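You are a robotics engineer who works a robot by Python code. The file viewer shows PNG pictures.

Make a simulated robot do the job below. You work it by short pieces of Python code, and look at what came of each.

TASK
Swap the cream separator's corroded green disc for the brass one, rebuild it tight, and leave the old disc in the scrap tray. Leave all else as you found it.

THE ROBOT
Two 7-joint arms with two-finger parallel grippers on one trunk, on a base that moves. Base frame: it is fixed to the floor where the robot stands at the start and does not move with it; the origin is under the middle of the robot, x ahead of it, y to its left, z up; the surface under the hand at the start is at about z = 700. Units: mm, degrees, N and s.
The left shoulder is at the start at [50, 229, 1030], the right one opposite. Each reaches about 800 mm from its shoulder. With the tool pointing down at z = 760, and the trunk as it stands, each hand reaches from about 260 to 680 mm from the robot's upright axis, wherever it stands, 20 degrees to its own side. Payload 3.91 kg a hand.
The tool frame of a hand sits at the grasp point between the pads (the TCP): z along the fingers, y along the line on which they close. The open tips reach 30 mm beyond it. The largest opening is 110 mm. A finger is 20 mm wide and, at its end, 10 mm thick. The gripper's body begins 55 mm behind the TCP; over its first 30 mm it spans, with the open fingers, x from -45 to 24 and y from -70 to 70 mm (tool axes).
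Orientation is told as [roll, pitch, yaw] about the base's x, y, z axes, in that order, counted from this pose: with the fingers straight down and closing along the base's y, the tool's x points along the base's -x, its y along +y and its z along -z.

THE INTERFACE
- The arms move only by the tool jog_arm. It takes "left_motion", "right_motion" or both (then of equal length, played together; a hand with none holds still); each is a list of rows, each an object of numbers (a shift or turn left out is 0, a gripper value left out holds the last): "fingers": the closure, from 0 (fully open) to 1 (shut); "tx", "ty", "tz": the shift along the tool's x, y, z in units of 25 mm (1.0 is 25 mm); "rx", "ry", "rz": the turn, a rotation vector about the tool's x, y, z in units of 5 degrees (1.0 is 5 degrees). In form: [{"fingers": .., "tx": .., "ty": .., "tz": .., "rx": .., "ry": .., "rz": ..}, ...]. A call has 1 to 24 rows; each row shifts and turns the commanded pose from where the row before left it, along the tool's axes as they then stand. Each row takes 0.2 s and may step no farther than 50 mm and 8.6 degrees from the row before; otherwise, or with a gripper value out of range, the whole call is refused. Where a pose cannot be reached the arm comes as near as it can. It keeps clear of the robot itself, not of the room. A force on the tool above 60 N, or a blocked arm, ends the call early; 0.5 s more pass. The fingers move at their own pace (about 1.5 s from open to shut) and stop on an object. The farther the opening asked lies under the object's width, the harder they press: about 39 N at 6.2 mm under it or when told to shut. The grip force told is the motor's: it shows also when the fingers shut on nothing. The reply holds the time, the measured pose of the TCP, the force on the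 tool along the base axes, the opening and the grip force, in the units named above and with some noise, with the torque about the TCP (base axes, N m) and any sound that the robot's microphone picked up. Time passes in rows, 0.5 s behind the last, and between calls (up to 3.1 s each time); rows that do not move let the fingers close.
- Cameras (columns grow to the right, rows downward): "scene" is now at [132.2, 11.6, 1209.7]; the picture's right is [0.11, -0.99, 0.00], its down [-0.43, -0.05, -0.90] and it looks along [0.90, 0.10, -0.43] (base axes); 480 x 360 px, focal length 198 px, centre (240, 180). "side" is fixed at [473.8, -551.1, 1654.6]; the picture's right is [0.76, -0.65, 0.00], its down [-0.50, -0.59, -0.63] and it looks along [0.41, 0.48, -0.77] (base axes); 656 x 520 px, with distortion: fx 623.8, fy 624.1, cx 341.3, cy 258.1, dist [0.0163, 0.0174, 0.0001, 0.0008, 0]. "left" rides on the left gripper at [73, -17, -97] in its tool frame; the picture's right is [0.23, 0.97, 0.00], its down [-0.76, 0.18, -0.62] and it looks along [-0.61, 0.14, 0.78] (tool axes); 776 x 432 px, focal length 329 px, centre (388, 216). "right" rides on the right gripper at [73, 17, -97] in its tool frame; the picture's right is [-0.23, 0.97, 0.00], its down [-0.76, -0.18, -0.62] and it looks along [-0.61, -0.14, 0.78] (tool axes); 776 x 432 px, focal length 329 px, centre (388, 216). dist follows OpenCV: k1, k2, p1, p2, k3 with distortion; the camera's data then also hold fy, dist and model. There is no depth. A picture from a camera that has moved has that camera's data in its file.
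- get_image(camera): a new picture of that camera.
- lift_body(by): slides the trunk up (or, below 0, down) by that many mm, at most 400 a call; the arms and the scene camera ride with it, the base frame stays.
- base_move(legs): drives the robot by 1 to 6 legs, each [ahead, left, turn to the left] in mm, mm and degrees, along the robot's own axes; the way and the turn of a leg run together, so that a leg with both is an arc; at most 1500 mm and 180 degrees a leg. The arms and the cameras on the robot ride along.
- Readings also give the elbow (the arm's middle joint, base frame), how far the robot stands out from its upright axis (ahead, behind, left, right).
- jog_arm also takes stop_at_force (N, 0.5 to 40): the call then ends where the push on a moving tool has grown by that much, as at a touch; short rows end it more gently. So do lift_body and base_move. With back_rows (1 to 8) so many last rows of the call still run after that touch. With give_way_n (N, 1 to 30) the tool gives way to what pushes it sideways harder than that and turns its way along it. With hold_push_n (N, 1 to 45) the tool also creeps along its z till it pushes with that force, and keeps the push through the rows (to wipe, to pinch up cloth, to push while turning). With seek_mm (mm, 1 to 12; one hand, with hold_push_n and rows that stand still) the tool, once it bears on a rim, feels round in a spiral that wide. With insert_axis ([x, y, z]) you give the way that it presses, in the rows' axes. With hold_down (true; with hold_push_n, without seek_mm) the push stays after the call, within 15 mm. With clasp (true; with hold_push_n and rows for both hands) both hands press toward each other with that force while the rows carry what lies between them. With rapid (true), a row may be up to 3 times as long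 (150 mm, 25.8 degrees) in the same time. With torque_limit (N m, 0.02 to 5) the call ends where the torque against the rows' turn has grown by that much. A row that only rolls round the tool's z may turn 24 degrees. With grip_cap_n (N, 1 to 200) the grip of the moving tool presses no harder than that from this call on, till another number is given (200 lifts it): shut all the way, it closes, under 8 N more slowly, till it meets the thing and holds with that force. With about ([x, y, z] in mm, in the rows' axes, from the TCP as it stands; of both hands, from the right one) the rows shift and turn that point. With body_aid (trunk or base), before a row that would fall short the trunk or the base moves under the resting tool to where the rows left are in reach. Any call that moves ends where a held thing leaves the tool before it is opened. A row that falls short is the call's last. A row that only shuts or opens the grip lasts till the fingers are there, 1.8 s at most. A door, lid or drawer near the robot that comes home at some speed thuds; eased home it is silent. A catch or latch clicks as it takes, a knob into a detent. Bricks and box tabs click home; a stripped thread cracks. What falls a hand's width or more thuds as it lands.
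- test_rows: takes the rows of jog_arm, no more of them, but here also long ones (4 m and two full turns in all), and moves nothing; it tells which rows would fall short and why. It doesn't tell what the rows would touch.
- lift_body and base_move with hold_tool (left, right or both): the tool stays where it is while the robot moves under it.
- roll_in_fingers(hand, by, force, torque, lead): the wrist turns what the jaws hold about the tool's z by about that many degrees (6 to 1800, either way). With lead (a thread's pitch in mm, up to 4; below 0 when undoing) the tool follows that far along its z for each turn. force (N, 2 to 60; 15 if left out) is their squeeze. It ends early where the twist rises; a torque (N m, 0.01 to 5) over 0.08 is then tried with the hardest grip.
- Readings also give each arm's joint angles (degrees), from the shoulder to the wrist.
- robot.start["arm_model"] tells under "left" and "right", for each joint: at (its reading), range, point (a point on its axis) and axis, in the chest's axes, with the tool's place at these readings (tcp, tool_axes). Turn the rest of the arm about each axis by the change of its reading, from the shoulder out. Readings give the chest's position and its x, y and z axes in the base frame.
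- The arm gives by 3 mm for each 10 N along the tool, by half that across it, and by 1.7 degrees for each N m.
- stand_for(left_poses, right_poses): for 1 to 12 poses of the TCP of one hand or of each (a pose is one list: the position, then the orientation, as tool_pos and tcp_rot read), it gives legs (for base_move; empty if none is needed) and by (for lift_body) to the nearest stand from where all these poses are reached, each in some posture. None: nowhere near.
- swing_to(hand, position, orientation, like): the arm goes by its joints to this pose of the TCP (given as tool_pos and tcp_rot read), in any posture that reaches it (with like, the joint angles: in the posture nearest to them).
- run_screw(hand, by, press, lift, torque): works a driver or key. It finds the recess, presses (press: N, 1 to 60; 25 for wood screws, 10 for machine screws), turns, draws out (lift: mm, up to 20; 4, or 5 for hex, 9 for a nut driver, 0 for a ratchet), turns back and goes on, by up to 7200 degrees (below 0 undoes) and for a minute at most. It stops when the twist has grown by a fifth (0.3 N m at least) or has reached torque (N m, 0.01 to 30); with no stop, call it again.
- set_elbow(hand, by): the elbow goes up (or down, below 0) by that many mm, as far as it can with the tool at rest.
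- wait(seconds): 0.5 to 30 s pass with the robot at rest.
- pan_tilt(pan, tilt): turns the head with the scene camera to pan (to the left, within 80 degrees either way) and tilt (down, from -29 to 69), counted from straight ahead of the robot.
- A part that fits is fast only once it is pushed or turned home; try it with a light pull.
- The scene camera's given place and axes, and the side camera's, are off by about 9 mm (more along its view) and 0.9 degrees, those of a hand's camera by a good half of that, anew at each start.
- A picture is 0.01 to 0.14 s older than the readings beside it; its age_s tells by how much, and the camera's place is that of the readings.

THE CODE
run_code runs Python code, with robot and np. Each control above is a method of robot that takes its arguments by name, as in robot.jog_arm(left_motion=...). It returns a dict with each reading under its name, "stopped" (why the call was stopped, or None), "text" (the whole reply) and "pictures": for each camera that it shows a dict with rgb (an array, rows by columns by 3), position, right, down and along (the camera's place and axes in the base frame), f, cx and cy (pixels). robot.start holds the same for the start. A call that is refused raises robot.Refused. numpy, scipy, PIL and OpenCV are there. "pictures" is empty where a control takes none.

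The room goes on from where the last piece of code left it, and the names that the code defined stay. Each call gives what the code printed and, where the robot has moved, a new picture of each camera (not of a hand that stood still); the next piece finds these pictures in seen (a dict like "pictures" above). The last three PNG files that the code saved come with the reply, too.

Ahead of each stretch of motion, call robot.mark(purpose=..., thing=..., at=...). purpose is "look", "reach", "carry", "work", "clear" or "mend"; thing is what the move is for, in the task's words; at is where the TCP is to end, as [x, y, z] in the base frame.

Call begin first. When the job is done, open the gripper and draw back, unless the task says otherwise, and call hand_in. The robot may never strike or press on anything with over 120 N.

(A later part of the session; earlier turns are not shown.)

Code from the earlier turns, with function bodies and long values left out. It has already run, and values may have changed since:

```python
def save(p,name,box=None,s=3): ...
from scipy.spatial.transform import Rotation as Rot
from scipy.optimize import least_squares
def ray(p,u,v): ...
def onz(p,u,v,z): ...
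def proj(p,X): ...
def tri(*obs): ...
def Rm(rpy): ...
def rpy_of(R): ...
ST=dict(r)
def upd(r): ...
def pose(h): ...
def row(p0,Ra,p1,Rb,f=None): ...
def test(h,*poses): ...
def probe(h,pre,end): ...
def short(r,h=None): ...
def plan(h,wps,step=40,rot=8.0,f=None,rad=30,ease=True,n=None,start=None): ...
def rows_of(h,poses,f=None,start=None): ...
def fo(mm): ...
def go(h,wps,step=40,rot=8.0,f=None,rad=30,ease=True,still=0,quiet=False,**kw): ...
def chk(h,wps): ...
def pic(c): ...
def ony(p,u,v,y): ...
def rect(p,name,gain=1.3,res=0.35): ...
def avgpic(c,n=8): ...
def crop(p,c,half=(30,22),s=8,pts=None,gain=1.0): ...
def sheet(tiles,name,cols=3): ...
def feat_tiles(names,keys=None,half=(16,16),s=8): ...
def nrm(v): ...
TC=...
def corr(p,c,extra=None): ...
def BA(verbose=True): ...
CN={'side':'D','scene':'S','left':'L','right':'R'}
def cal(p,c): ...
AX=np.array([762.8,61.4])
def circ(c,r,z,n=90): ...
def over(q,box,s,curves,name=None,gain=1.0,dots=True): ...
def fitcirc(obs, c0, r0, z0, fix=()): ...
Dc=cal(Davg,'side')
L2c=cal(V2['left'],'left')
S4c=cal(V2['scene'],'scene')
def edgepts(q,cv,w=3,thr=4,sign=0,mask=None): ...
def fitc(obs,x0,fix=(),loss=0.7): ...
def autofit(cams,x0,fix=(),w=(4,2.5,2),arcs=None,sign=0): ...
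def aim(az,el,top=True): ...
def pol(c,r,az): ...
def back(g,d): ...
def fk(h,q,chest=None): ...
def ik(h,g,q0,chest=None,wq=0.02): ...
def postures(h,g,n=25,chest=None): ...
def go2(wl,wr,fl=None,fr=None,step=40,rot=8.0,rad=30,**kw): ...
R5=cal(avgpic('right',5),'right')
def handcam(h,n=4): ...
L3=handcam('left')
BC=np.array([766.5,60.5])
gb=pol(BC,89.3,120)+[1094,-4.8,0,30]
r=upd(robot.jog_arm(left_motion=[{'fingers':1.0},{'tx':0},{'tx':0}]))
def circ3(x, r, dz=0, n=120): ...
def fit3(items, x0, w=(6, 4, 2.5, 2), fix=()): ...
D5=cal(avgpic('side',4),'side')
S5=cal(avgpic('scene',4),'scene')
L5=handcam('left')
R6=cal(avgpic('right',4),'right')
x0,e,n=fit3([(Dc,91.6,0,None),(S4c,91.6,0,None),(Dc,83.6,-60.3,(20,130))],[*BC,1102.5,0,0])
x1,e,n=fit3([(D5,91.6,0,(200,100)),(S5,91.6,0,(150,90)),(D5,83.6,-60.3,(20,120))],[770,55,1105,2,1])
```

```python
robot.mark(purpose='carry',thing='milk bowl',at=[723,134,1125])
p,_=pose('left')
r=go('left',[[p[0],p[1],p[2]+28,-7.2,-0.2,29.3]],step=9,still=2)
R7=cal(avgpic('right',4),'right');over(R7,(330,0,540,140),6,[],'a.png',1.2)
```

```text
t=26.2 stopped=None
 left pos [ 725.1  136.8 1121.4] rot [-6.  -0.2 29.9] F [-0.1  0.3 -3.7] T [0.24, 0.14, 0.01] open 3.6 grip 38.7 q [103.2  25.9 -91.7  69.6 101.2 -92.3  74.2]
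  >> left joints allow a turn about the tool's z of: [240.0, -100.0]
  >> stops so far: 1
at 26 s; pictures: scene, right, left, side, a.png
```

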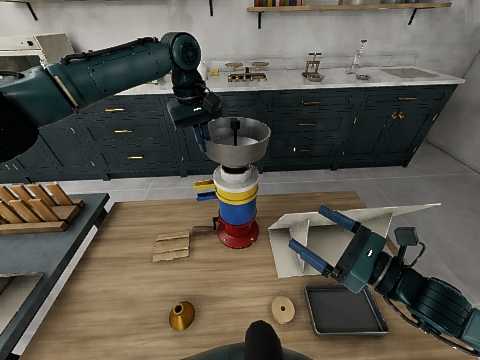

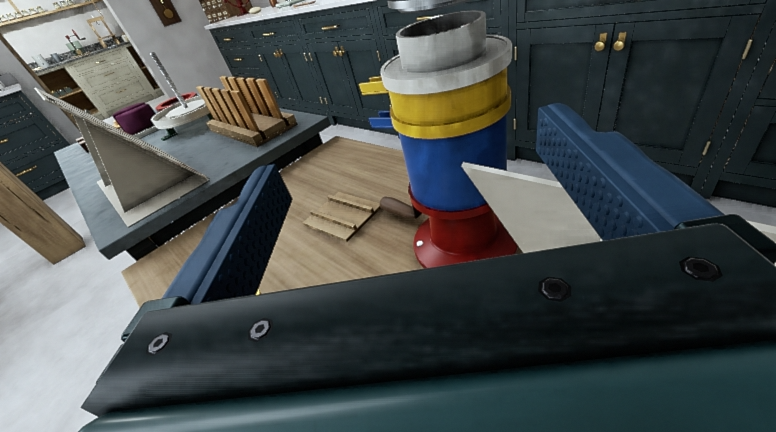

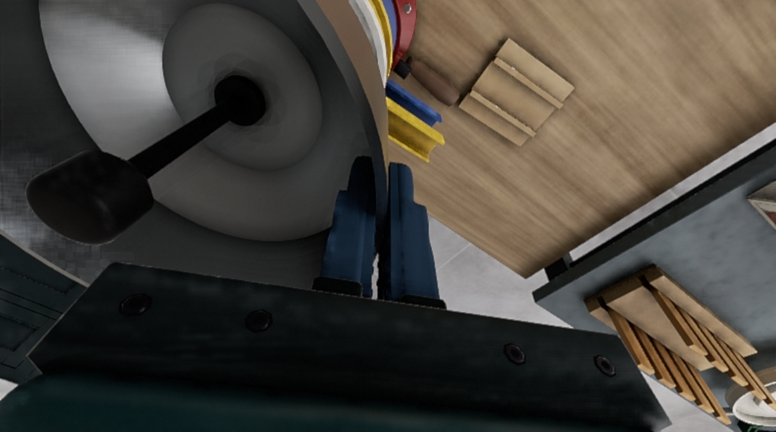

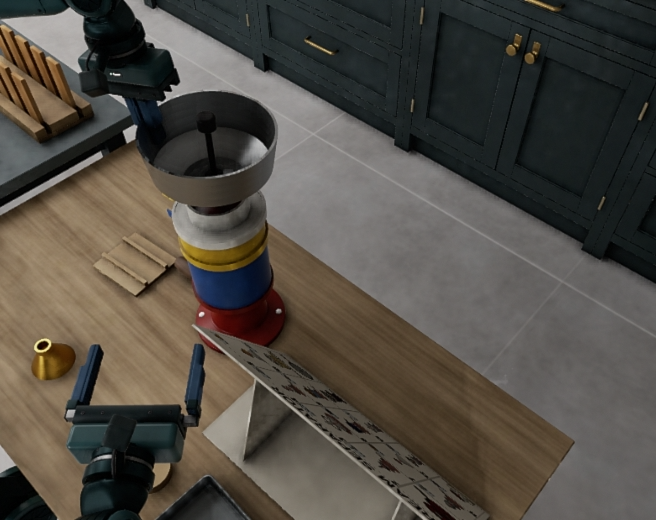

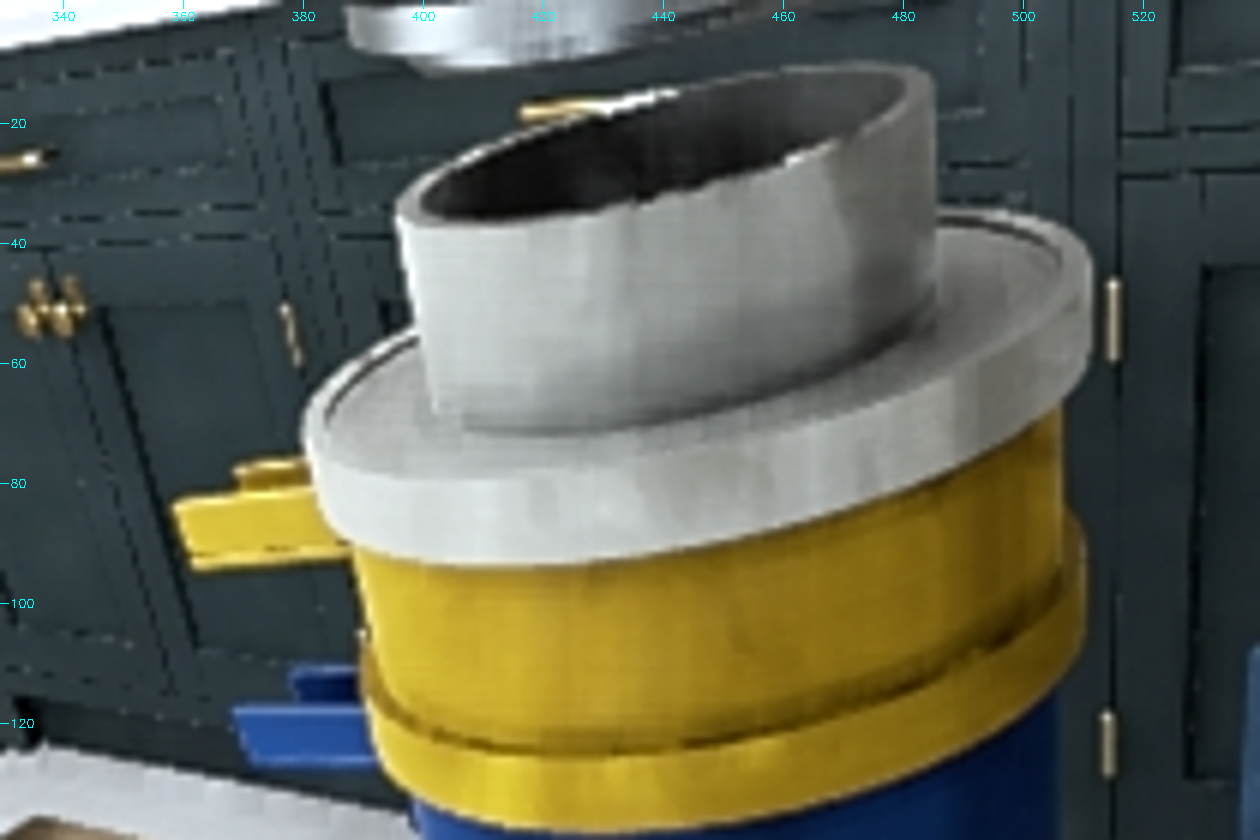

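```python
D6=cal(avgpic('side',4),'side');S6=cal(avgpic('scene',4),'scene');L6=handcam('left')
# shape from the still bowl
print(autofit([L2c,L3,Dc],[*BC,44,1021],w=(6,3,2),arcs=[(220,20),(250,200),(30,100)]))
for x00 in ([770,59,1129,0,0],[770,56,1129,1,1]):
    x1,e,n=fit3([(L6,83.6,-60.3,(310,70)),(L6,43,-81,None),(D6,83.6,-60.3,(20,110)),(S6,91.6,0,(150,90)),(D6,91.6,0,(200,100))],x00,w=(8,5,3,2));print(x1,e,n)
over(D6,(120,70,300,260),5,[circ3(x1,91.6),circ3(x1,83.6,-60.3),circ3(x1,87,-60)],'b.png',1.3)
over(L6,(0,0,480,270),3,[circ3(x1,91.6),circ3(x1,83.6,-60.3),circ3(x1,43,-81)],'c.png',1.3)
over(R7,(330,0,540,140),6,[circ3(x1,49,-88),circ3(x1,39,-94),circ(AX,45,1015)],'a.png',1.2)
```

```text
given cam in tool [ 72.6 -16.4 -98.3]
(array([ 765.3,   60.8,   45.2, 1018.1]), 0.26, 152)
[ 767.4   61.  1129.7    0.9    0.4] 0.49 225
[ 769.8   59.9 1127.6    0.9    1.4] 0.41 216
at 26 s; pictures: b.png, c.png, a.png
```

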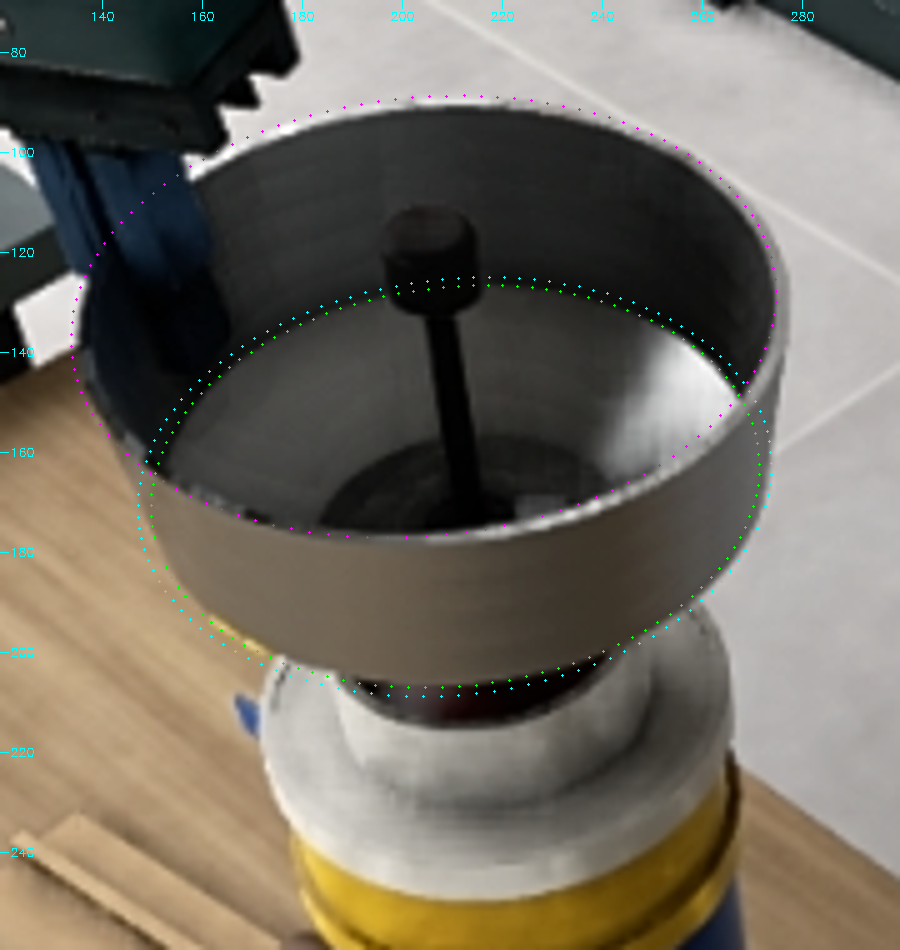

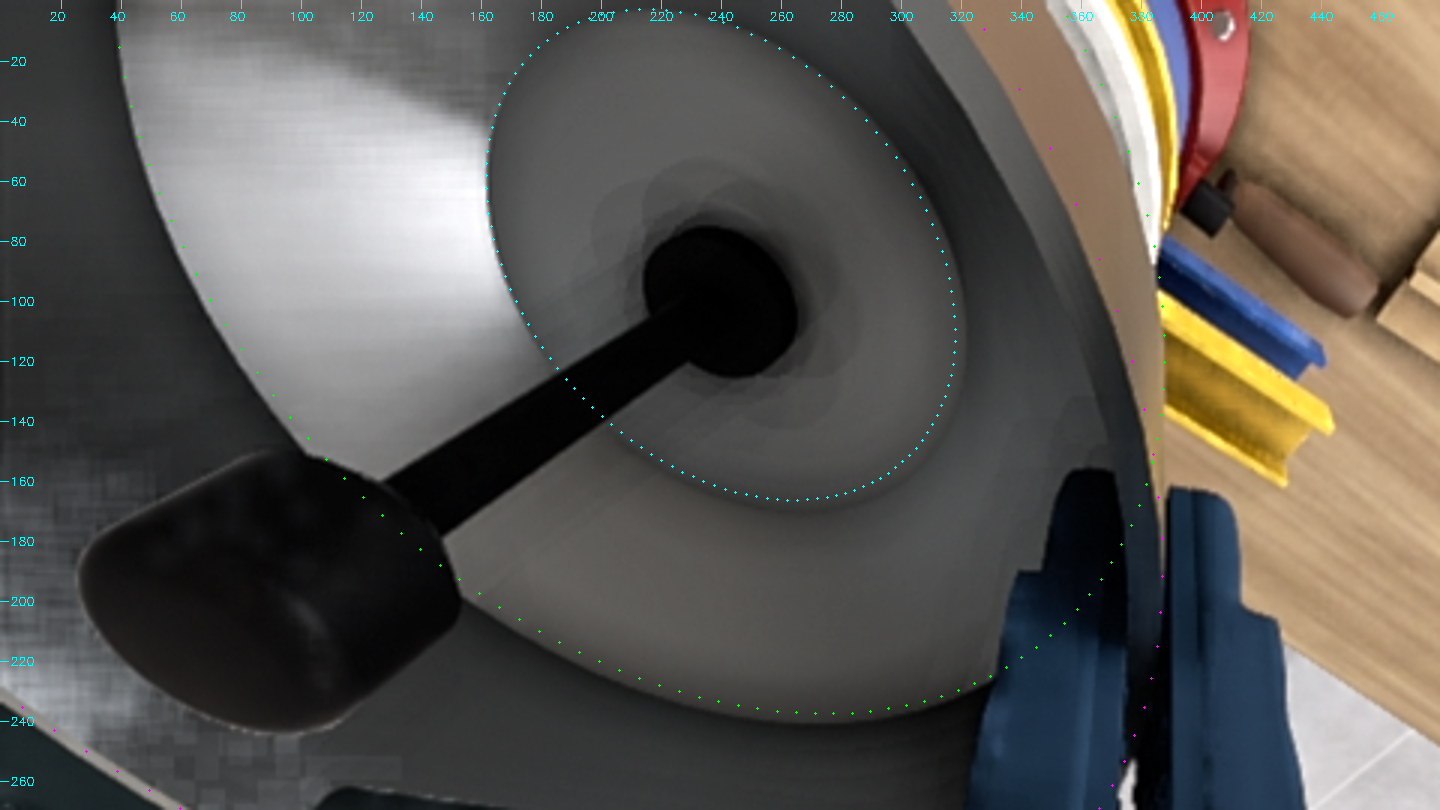

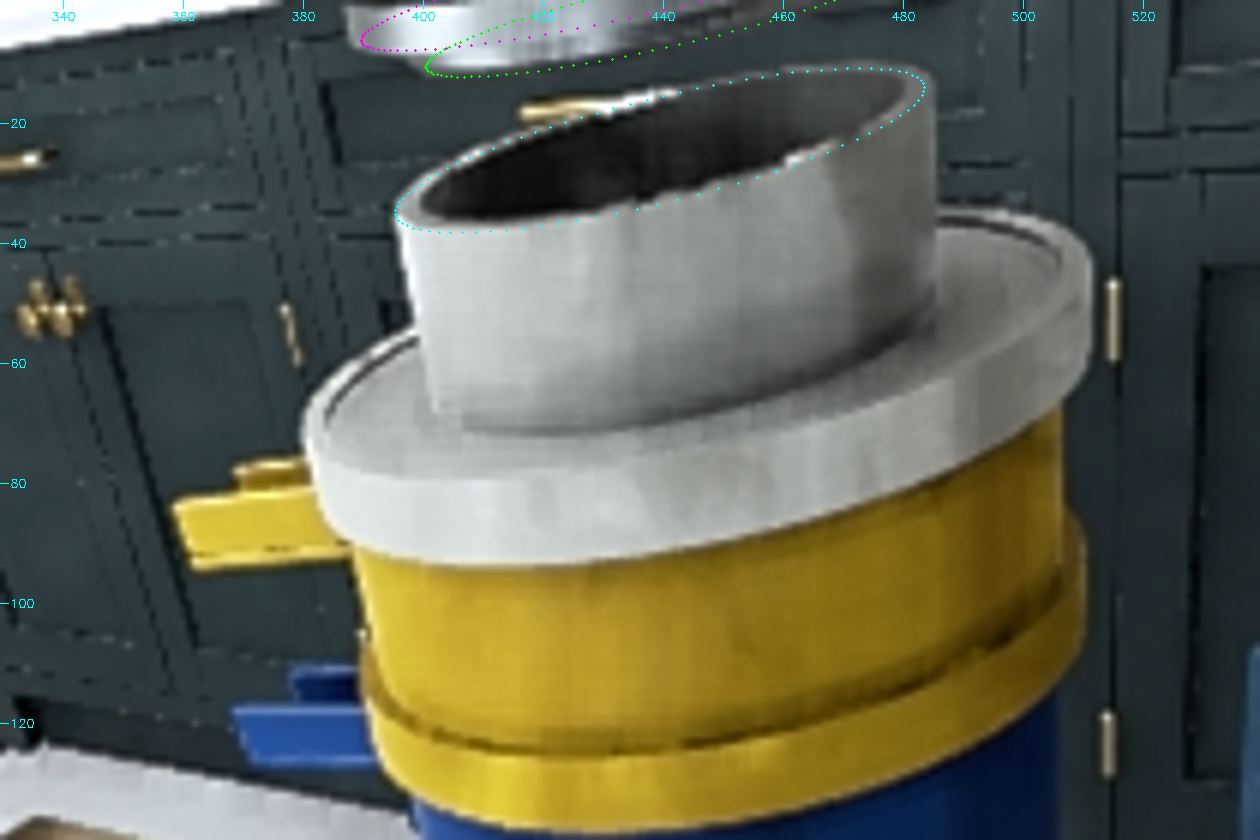

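```python
PB=[430,470]
tb=pol(PB,89,160)
robot.mark(purpose='carry',thing='milk bowl',at=tb+[786])
wp=[[700,170,1140,-7.5,-0.5,33],[520,400,1060,-7.5,-0.5,55],tb+[860,-7.5,-0.5,70],tb+[800,-7.5,-0.5,70]]
chk('left',wp)
r=go('left',wp,step=35,rad=60)
r=go('left',[tb+[778,-7.5,-0.5,70]],step=5,ease=False,stop_at_force=4)
```

```text
every row is in reach
t=31.5 stopped=None
 left pos [345.1 500.3 798. ] rot [-7.4 -0.1 70. ] F [ 0.1  0.1 -3.6] T [0.11, 0.26, 0.0] open 3.6 grip 38.7 q [  89.6  113.4 -134.6  113.1   71.1  -42.1   76. ]
  >> left joints allow a turn about the tool's z of: [260.0, -110.0]
  >> stops so far: 1
t=33.2 stopped=stopped in row 5 (left hand): the force on the tool changed by as much as was asked; the commanded pose now lies on the row's line, as far along as the tool got
 left pos [345.  500.6 783. ] rot [-8.1 -0.9 70.1] F [-0.6 -0.1 -1.8] T [0.13, 0.18, -0.03] open 3.6 grip 39.0 q [  80.8  107.6 -133.   111.1   69.4  -33.3   81.7]
  >> left joints allow a turn about the tool's z of: [260.0, -120.0]
  >> stops so far: 1
  >> stopped in row 5 (left hand): the force on the tool changed by as much as was asked; the commanded pose now lies on the row's line, as far along as the tool got
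at 33 s; pictures: scene, right, left, side
```

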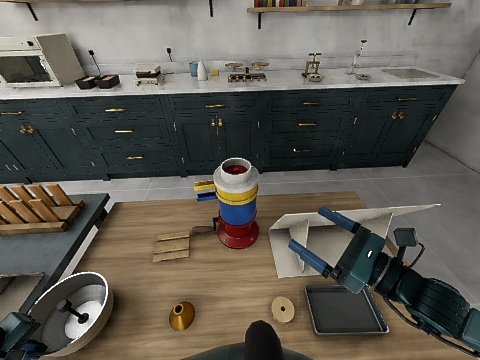

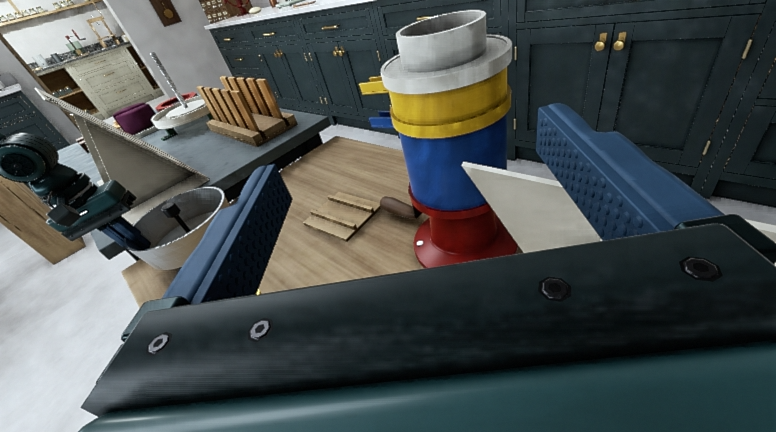

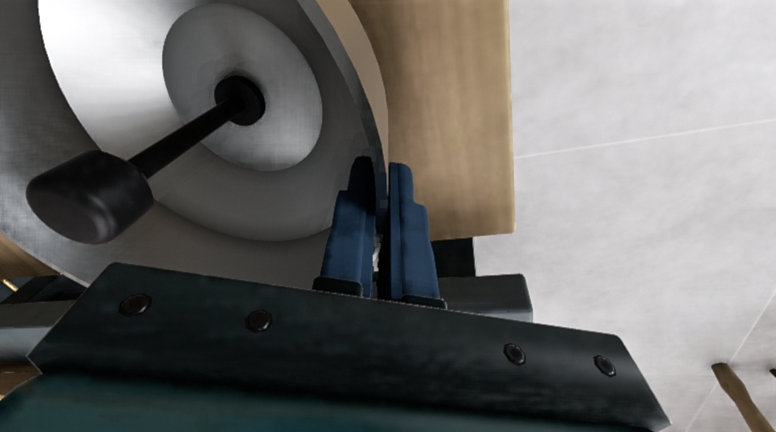

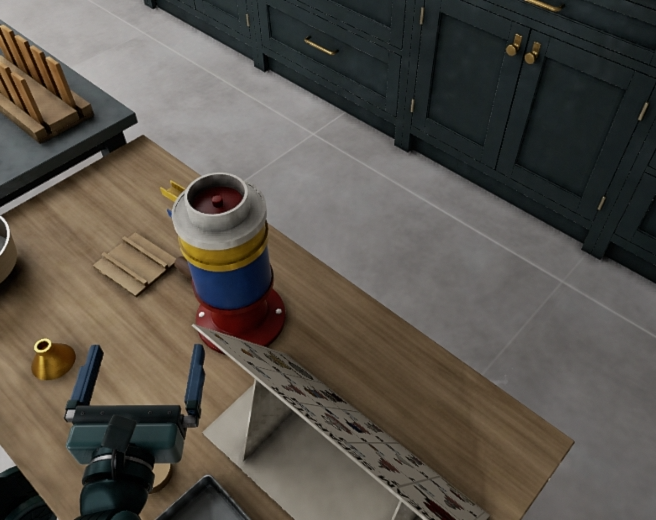

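```python
D7=cal(avgpic('side',4),'side');S7=cal(avgpic('scene',4),'scene');R8=cal(avgpic('right',4),'right');Lbowl=handcam('left')
xc=autofit([D7,S7,R8],[764,60,45.5,1016],w=(2.5,2,1.5));print('neck',xc)
print('flange',autofit([D7,S7,R8],[764,60,70,984],w=(2.5,2,1.5)))
REL={}
robot.mark(purpose='clear',thing='milk bowl',at=[337,503,845])
r=upd(robot.jog_arm(left_motion=[{'fingers':fo(26)}]));short(r,'left')
REL['bowl']=list(r['left_tool_pos'])+list(r['left_tcp_rot'])
up=back(REL['bowl'],60)
CH=xc[0][:2]
robot.mark(purpose='reach',thing='float chamber',at=[CH[0],CH[1],1075])
ps=plan('left',[up,[520,380,1060,0,0,40],[CH[0]-15,CH[1]+10,1090,0,0,10],[CH[0],CH[1],1072,0,0,8]],step=45,rad=50)
rows=rows_of('left',ps)
for i,rw in enumerate(rows):
    if i>=3: rw['fingers']=0.0
print(len(rows))
r=upd(robot.jog_arm(left_motion=rows));short(r,'left')
```

```text
given cam in tool [ 72.8 -18.2 -97.4]
neck (array([ 764.4,   60.8,   43.8, 1016.4]), 0.25, 288)
flange (array([763.8,  60.8,  70.3, 984.9]), 0.29, 195)
t=34.1 stopped=None
 left pos [345.2 500.7 783. ] rot [-7.6 -0.7 70. ] F [ 0.2 -0.4  0.4] T [0.0, -0.03, -0.01] open 25.9 grip 0.1 q [  80.7  107.2 -132.8  111.    69.9  -33.9   81.5]
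  >> left joints allow a turn about the tool's z of: [260.0, -120.0]
  >> stops so far: 1
19
t=38.3 stopped=None
 left pos [ 761.5   63.6 1070.9] rot [-0.1  0.1  7.9] F [-0.2 -0.7 -0.4] T [0.03, 0.0, 0.01] open 109.5 grip 0.0 q [ 92.7   4.7 -82.3  43.3  86.2 -97.4  46.6]
  >> left joints allow a turn about the tool's z of: [210.0, -120.0]
  >> stops so far: 1
at 38 s; pictures: scene, left, side
```

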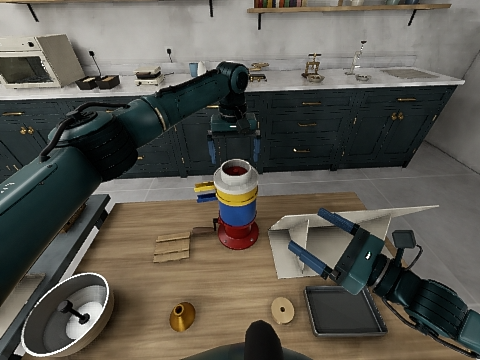

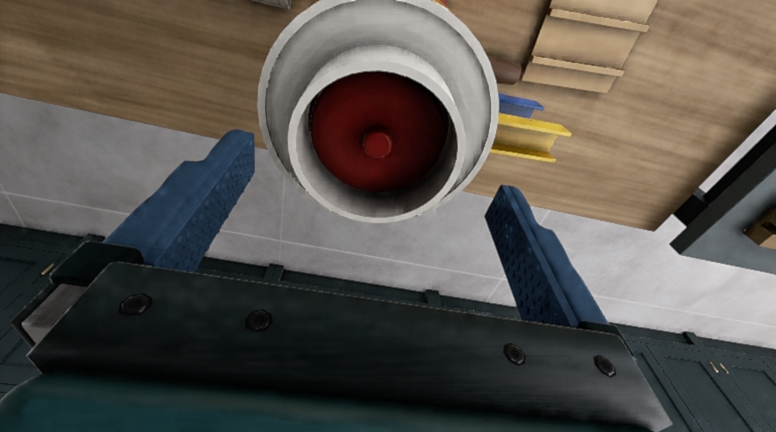

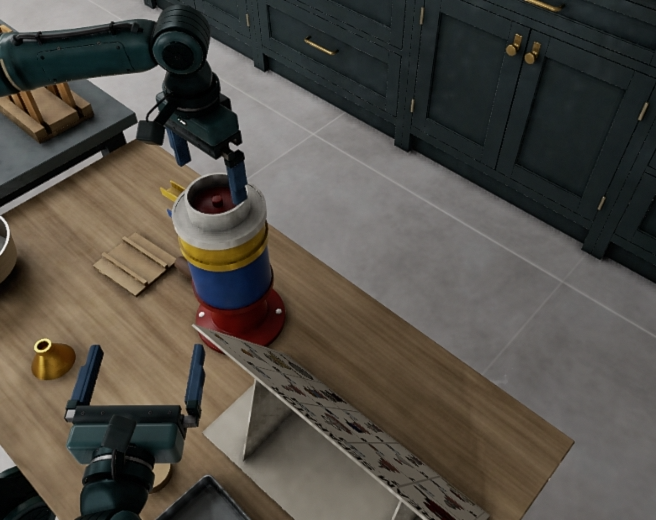

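```python
print(ST['chest position'],ST['robot x, y, heading'],ST['right_tool_pos'])
L7=handcam('left')
a=autofit([L7],[764.4,60.8,45.3,1016.4],fix=(3,),w=(5,3,2));print('neck outer',a)
b=autofit([L7],[764.4,60.8,41,1016.4],fix=(3,),w=(4,3,2));print('neck inner',b)
c=autofit([L7],[764,60.8,70.3,984.9],fix=(3,),w=(4,3,2),arcs=[(40,330)]);print('flange',c)
over(L7,(240,0,600,240),4,[circ(a[0][:2],a[0][2],a[0][3]),circ(b[0][:2],b[0][2],b[0][3]),circ(c[0][:2],c[0][2],c[0][3])],'a.png')
```

```text
[157.3, 0.0, 1206.7] [156.8, -0.3, 0.2] [539.4, -130.0, 1014.6]
given cam in tool [ 71.5 -18.4 -97.7]
neck outer (array([ 763.6,   62.1,   45. , 1016.4]), 0.24, 111)
neck inner (array([ 763.7,   62.2,   40.8, 1016.4]), 0.23, 120)
flange (array([763.8,  62.1,  69.2, 984.9]), 0.24, 75)
at 38 s; pictures: a.png
```

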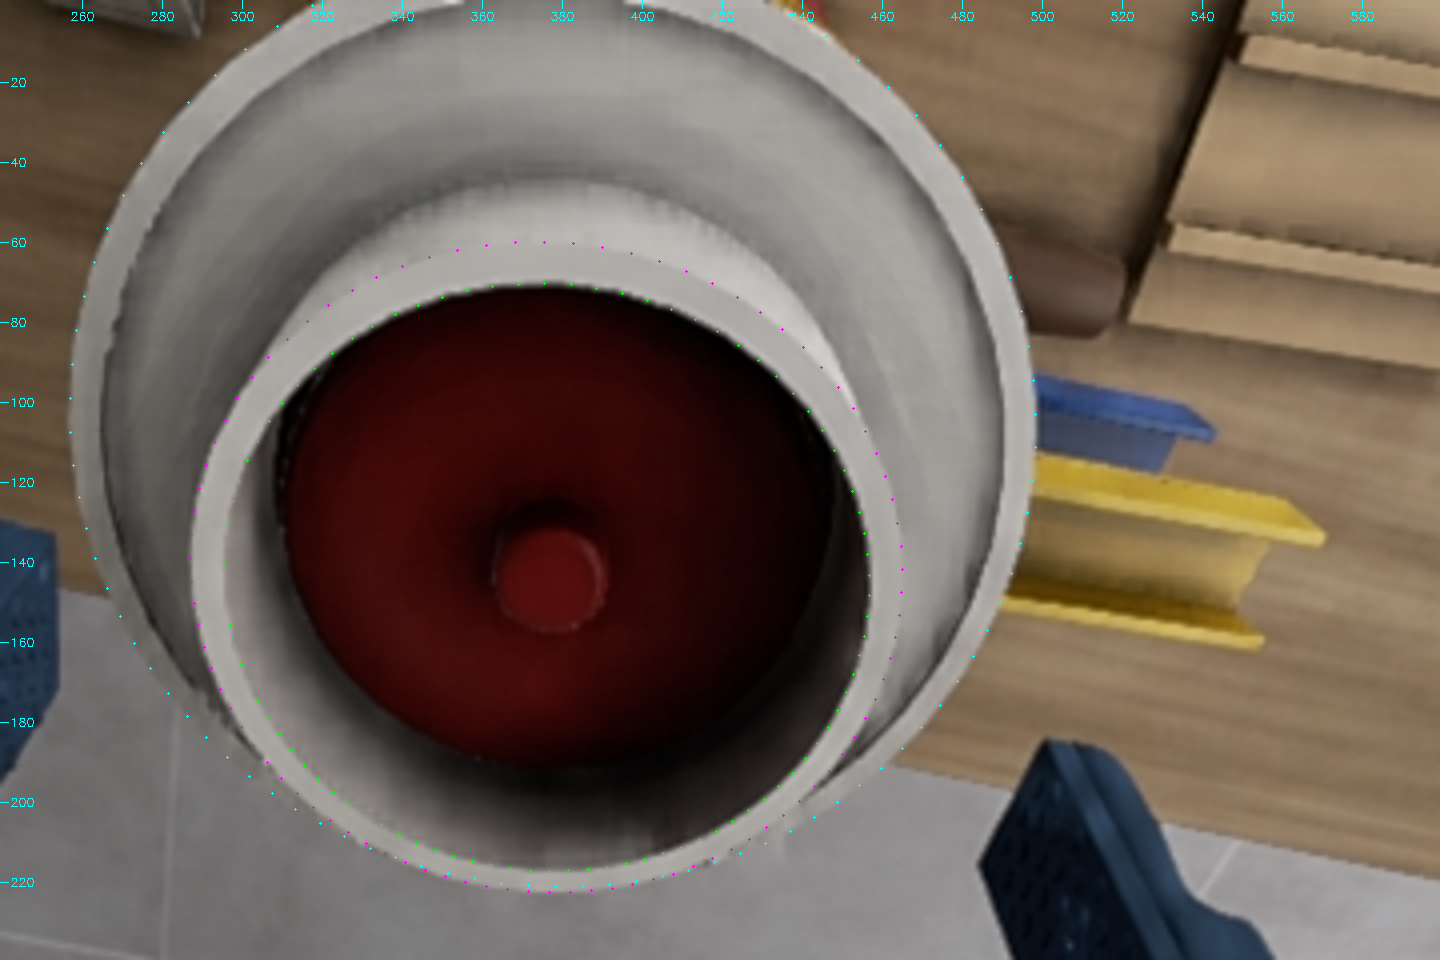

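```python
gc=[763.7,62.1,1020,0,0,8]
robot.mark(purpose='reach',thing='float chamber',at=gc[:3])
r=go('left',[gc],step=20,f=fo(104))
r=upd(robot.jog_arm(left_motion=[{'fingers':1.0}],grip_cap_n=25));short(r,'left')
PICK={'chamber':list(r['left_tool_pos'])+list(r['left_tcp_rot'])}
robot.mark(purpose='carry',thing='float chamber',at=[763.7,62.1,1060])
p,_=pose('left')
r=go('left',[[p[0],p[1],1060,0,0,8]],step=10,still=2)
R9=cal(avgpic('right',4),'right');over(R9,(330,0,540,140),6,[],'a.png',1.2)
```

```text
t=39.5 stopped=None
 left pos [ 766.9   61.4 1019.6] rot [-0.1  0.1  8. ] F [ 0.2 -0.5 -0.7] T [-0.02, 0.0, 0.01] open 103.6 grip 0.0 q [ 88.4   3.9 -82.8  42.   83.8 -93.5  45.9]
  >> left joints allow a turn about the tool's z of: [210.0, -120.0]
  >> stops so far: 1
t=40.6 stopped=None
 left pos [ 766.3   60.8 1020.8] rot [ 0.3 -0.2  7.9] F [-0.5  0.5  0.5] T [-0.01, -0.03, 0.0] open 91.6 grip 22.3 q [ 88.5   3.8 -83.   42.3  83.5 -93.5  46.3]
  >> left joints allow a turn about the tool's z of: [210.0, -120.0]
  >> stops so far: 1
t=42.0 stopped=None
 left pos [ 768.2   59.6 1060.5] rot [-0.3 -0.1  8. ] F [-0.5 -0.8 -1.1] T [0.02, -0.02, 0.01] open 91.6 grip 22.4 q [ 91.9   2.8 -80.8  40.1  84.2 -97.1  45.1]
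  >> left joints allow a turn about the tool's z of: [210.0, -120.0]
  >> stops so far: 1
at 42 s; pictures: scene, right, left, side, a.png
```

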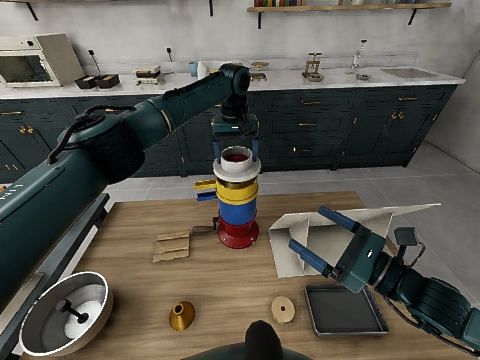

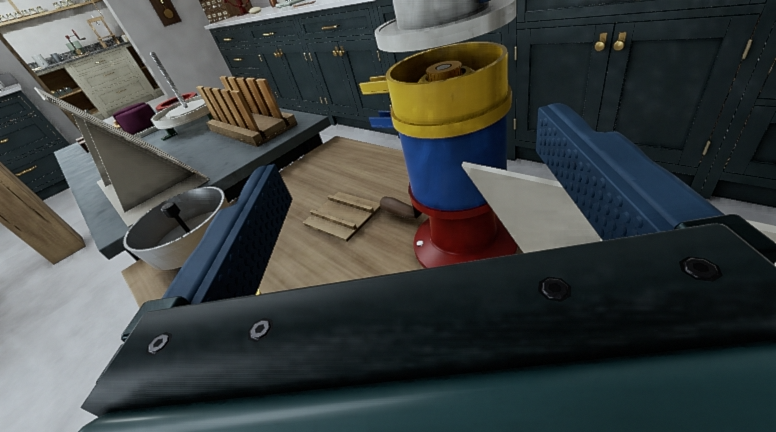

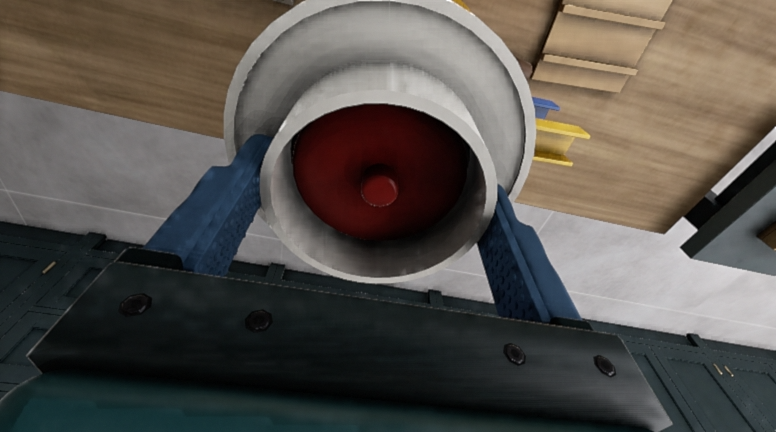

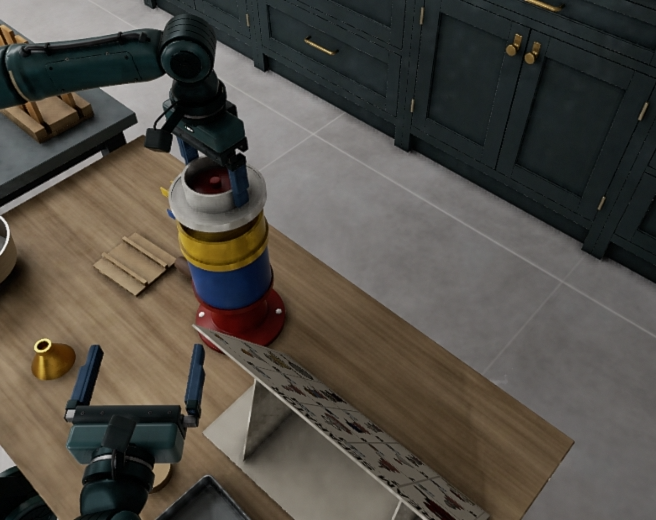

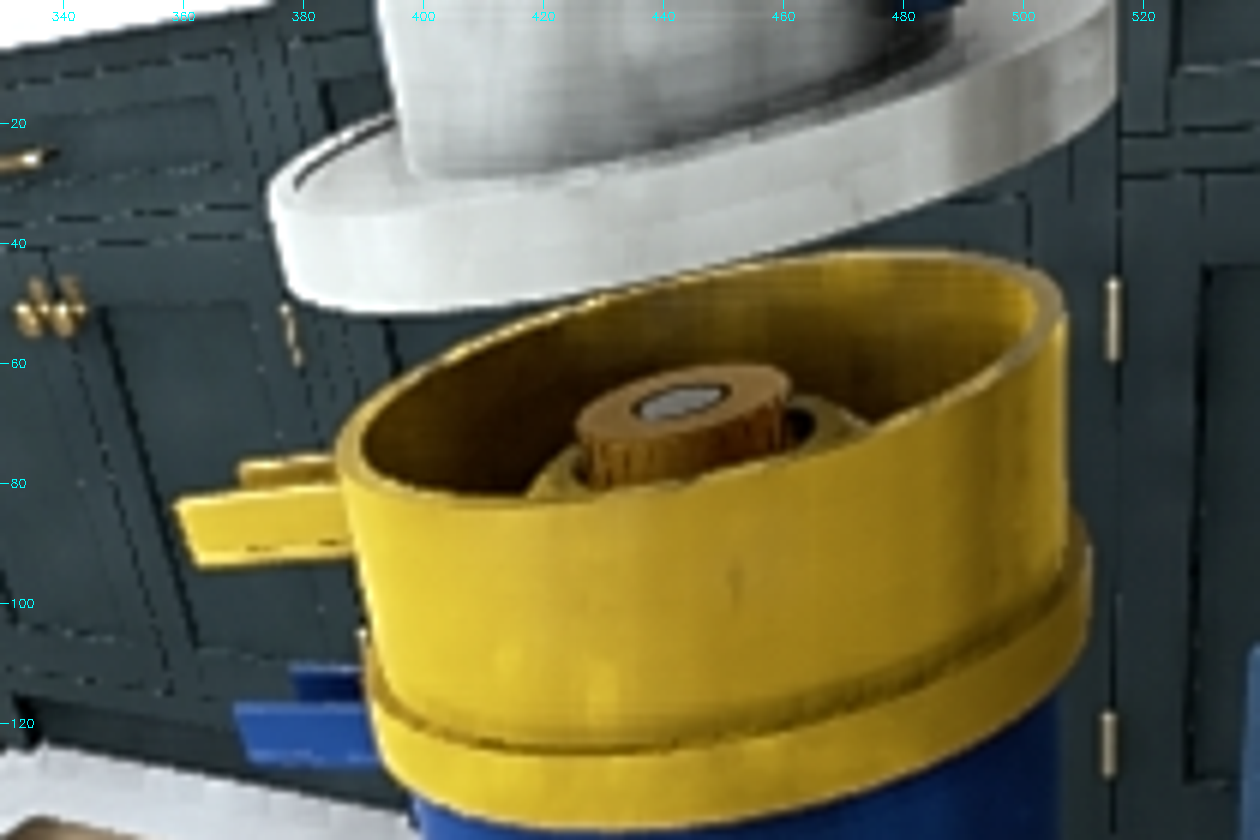

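```python
CMD={}
def cpose(h): return CMD[h] if h in CMD else pose(h)
def send(h,rows,quiet=False,**kw):
    k=int(np.ceil(len(rows)/24));m=int(np.ceil(len(rows)/k))
    for i in range(0,len(rows),m):
        p,R=cpose(h)
        r=upd(robot.jog_arm(**{h+'_motion':rows[i:i+m]},**kw))
        if r['stopped'] or 'hold_push_n' in kw or 'give_way_n' in kw:
            CMD[h]=pose(h);break
        for w in rows[i:i+m]:
            p=p+R@np.array([w.get('tx',0),w.get('ty',0),w.get('tz',0)])*25
            R=R@Rot.from_rotvec(np.array([w.get('rx',0),w.get('ry',0),w.get('rz',0)])*5.,degrees=True).as_matrix()
        CMD[h]=(p,R)
    if not quiet:
        short(r,h);print('  meas-cmd',pose(h)[0]-CMD[h][0],'chest',ST['chest position'])
    return r
def mv(h,wps,step=40,rot=8.0,f=None,rad=30,ease=True,still=0,fat=None,**kw):
    st=cpose(h);rows=rows_of(h,plan(h,wps,step,rot,rad=rad,ease=ease,start=st),f,start=st)+[{'tx':0.} for i in range(still)]
    if fat:
        for i,v in fat.items(): rows[i]['fingers']=v
    return send(h,rows,**kw)
def short(r,h=None):
    s='t=%s stopped=%s'%(r.get('clock'),r.get('stopped'))
    for hh in ([h] if h else ['left','right']):
        s+='\n %s pos %s rot %s F %s T %s open %s grip %s q %s'%(hh,np.array(r[hh+'_tool_pos']),np.array(r[hh+'_tcp_rot']),np.array(r[hh+'_ft_force']),list(map(float,r[hh+'_ft_torque'])),r[hh+'_opening'],r[hh+'_grasp_force'],np.array(r[hh+'_joint angles']))
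    known=('clock','left_','right_','trunk travel','robot x','stands out','chest','head pan','stops so far','left joints allow','right joints allow','stopped in')
    for l in r['text'].split('\n'):
        if not l.startswith(known): s+='\n  >> '+l
    print(s)
Lch=handcam('left')
print('in hand',autofit([Lch],[765,60,45,1056],fix=(2,),w=(8,4,2)),autofit([Lch],[765,60,40.8,1056],fix=(2,),w=(8,4,2)),ST['left_tool_pos'])
CMD['left']=(np.array([766.6,59.3,1060.3]),Rm([0,0,8]))
robot.mark(purpose='carry',thing='float chamber',at=[640,490,750])
wp=[[700,330,1045,0,0,20],[640,490,860,0,0,30],[640,490,762,0,0,30]]
chk('left',wp)
r=mv('left',wp,step=38,rad=70)
r=mv('left',[[640,490,742]],step=5,ease=False,stop_at_force=3)
```

```text
given cam in tool [ 73.  -16.9 -97.6]
in hand (array([ 766.7,   59.3,   45. , 1055.3]), 0.28, 107) (array([ 766.6,   59.4,   40.8, 1055.4]), 0.45, 113) [768.2, 59.6, 1060.5]
every row is in reach
t=46.1 stopped=None
 left pos [639.  489.9 762.5] rot [-0.1  0.2 29.9] F [-0.9 -0.7 -1.6] T [0.01, -0.01, 0.0] open 91.6 grip 21.1 q [ 58.4  54.2 -86.   53.9  88.1 -61.8  29.4]
  meas-cmd [-1.  -0.1  0.5] chest [157.0, 0.4, 1198.5]
t=47.4 stopped=stopped in row 4 (left hand): the force on the tool changed by as much as was asked; the commanded pose now lies on the row's line, as far along as the tool got
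 left pos [636.8 489.5 751. ] rot [-0.1  0.2 29.9] F [ 0.5  0.6 -1.5] T [-0.01, -0.01, 0.01] open 91.6 grip 21.6 q [ 57.   52.9 -85.6  51.9  88.3 -60.7  28.5]
  meas-cmd [0. 0. 0.] chest [157.0, 0.2, 1198.4]
at 47 s; pictures: scene, right, left, side
```

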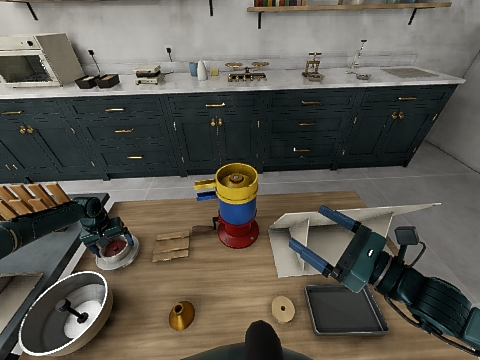

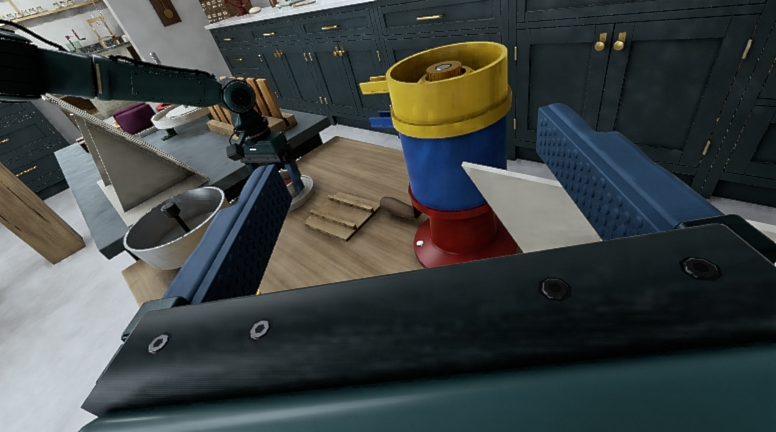

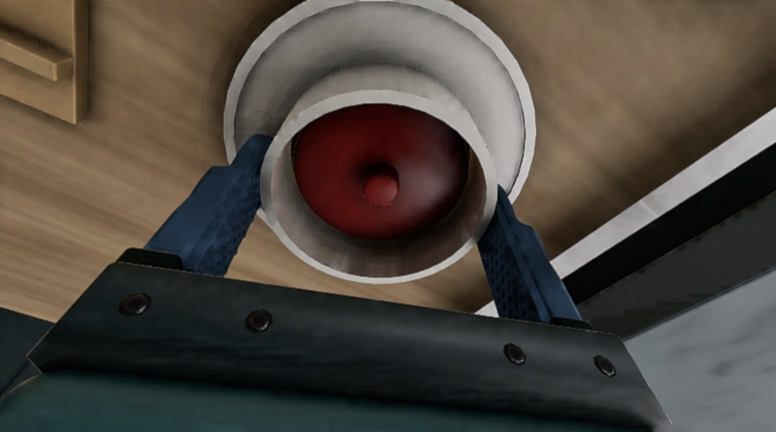

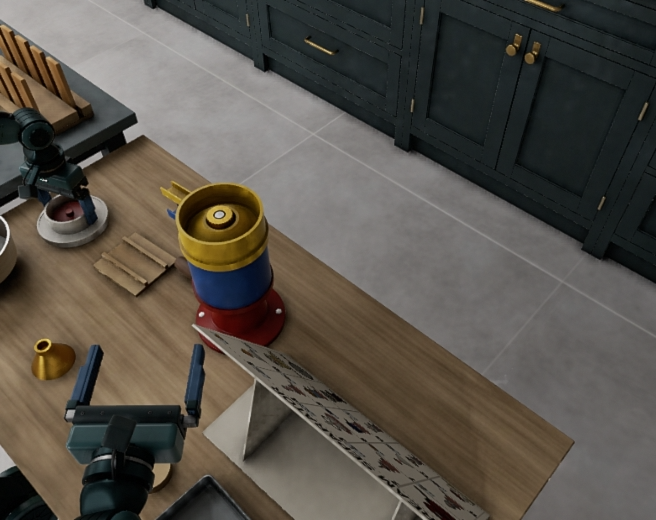

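```python
D8=cal(avgpic('side',6),'side');S8=cal(avgpic('scene',4),'scene');R10=cal(avgpic('right',4),'right')
xy=autofit([D8,S8,R10],[764,60,65,977],w=(2.5,1.5,1.5));print('yellow rim',xy)
nt=tri((D8,219.3,214.7),(R10,442.8,66.3),(S8,236.5,176.5));print('spindle top',nt)
cs=[circ(xy[0][:2],65,977),circ(xy[0][:2],61.5,977),circ(xy[0][:2],61,940),circ(nt[0],18,nt[0][2]),circ(nt[0],24,958)]
sheet([over(D8,(150,170,280,280),7,cs),over(D8,(150,170,280,280),7,[],gain=1.5)],'a.png',2)
over(R10,(350,20,530,150),7,cs,'b.png')
```

```text
yellow rim (array([765.2,  59.8,  63.7, 978.5]), 0.33, 225)
spindle top (array([761.1,  58.2, 973.1]), [1.6, 1.7, 0.9])
at 47 s; pictures: a.png, b.png
```

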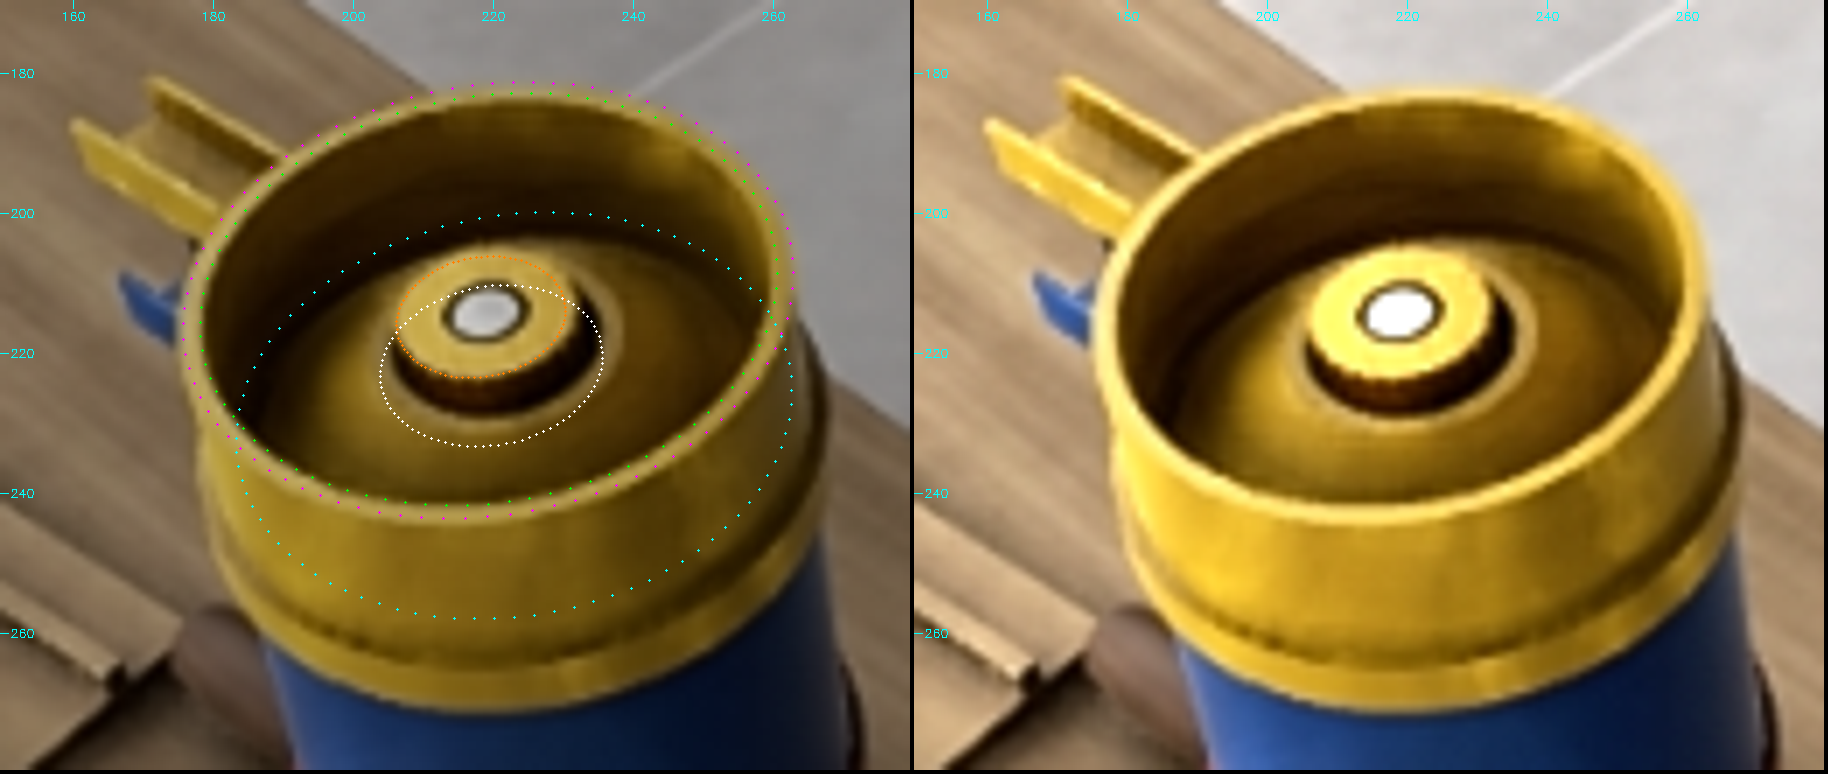

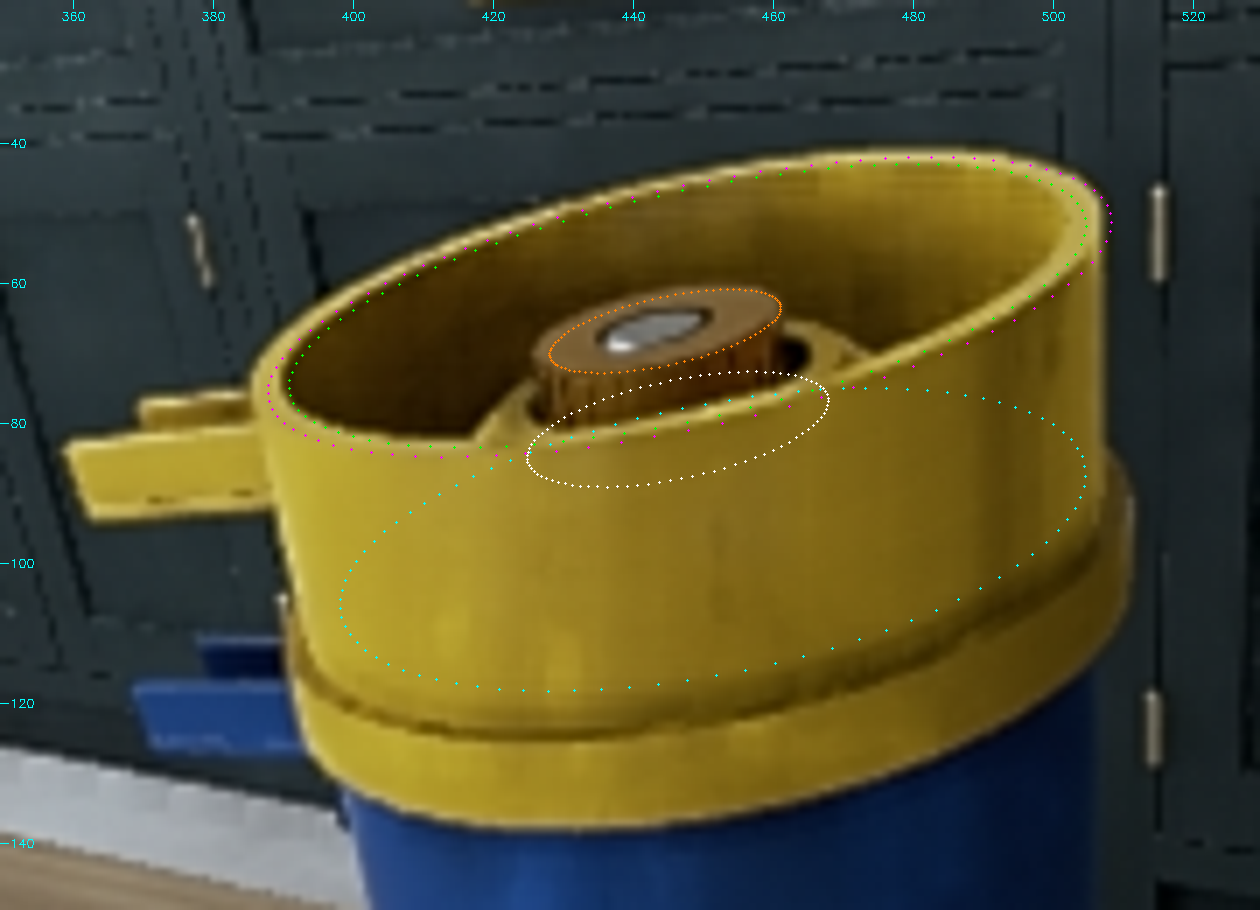

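```python
t1=tri((L7,571,134),(D8,160,187),(R10,359,83.5));t2=tri((L7,555,160.5),(D8,171,181),(R10,369,77));print(t1,t2)
YC=np.array([764.3,60.8])
tip=(t1[0]+t2[0])/2;SPAZ=np.degrees(np.arctan2(tip[1]-YC[1],tip[0]-YC[0]));print(tip,SPAZ)
robot.mark(purpose='clear',thing='float chamber',at=[637,490,810])
r=send('left',[{'tz':0.8/25},{'fingers':0.0}],grip_cap_n=200)
REL['chamber']=list(r['left_tool_pos'])+list(r['left_tcp_rot'])
az=SPAZ+45
gy=pol(YC,62.6,az)+[987,0,0,az-90]
robot.mark(purpose='reach',thing='yellow cream spout',at=gy[:2]+[1030])
r=mv('left',[[637,490,830,0,0,30],[690,260,1050,0,0,45],gy[:2]+[1045]+gy[3:],gy[:2]+[1028]+gy[3:]],step=42,rad=60,fat={3:fo(20)})
```

```text
(array([731.9, 190.4, 954. ]), [0.5, 1.5, 1.1]) (array([752.2, 192.1, 954.9]), [1.1, 2.8, 1.8])
[742.  191.2 954.5] 99.67941804158075
t=48.0 stopped=None
 left pos [638.5 488.1 750.3] rot [-0.2  0.  29.8] F [-0.6  0.   0.2] T [0.02, -0.01, 0.0] open 109.5 grip 0.1 q [ 56.8  53.  -85.5  52.2  88.  -60.2  28.8]
  meas-cmd [ 1.7 -1.4  0.1] chest [157.0, 0.3, 1198.5]
t=51.5 stopped=None
 left pos [ 716.2   96.4 1026.7] rot [ 0.3 -0.1 55.1] F [-0.2 -0.1 -0.3] T [-0.04, -0.01, 0.0] open 20.3 grip 0.0 q [ 87.   18.4 -80.4  68.   84.1 -97.3 104.2]
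  meas-cmd [ 3.  -0.6 -1.3] chest [157.0, 0.5, 1195.0]
at 51 s; pictures: scene, left, side
```

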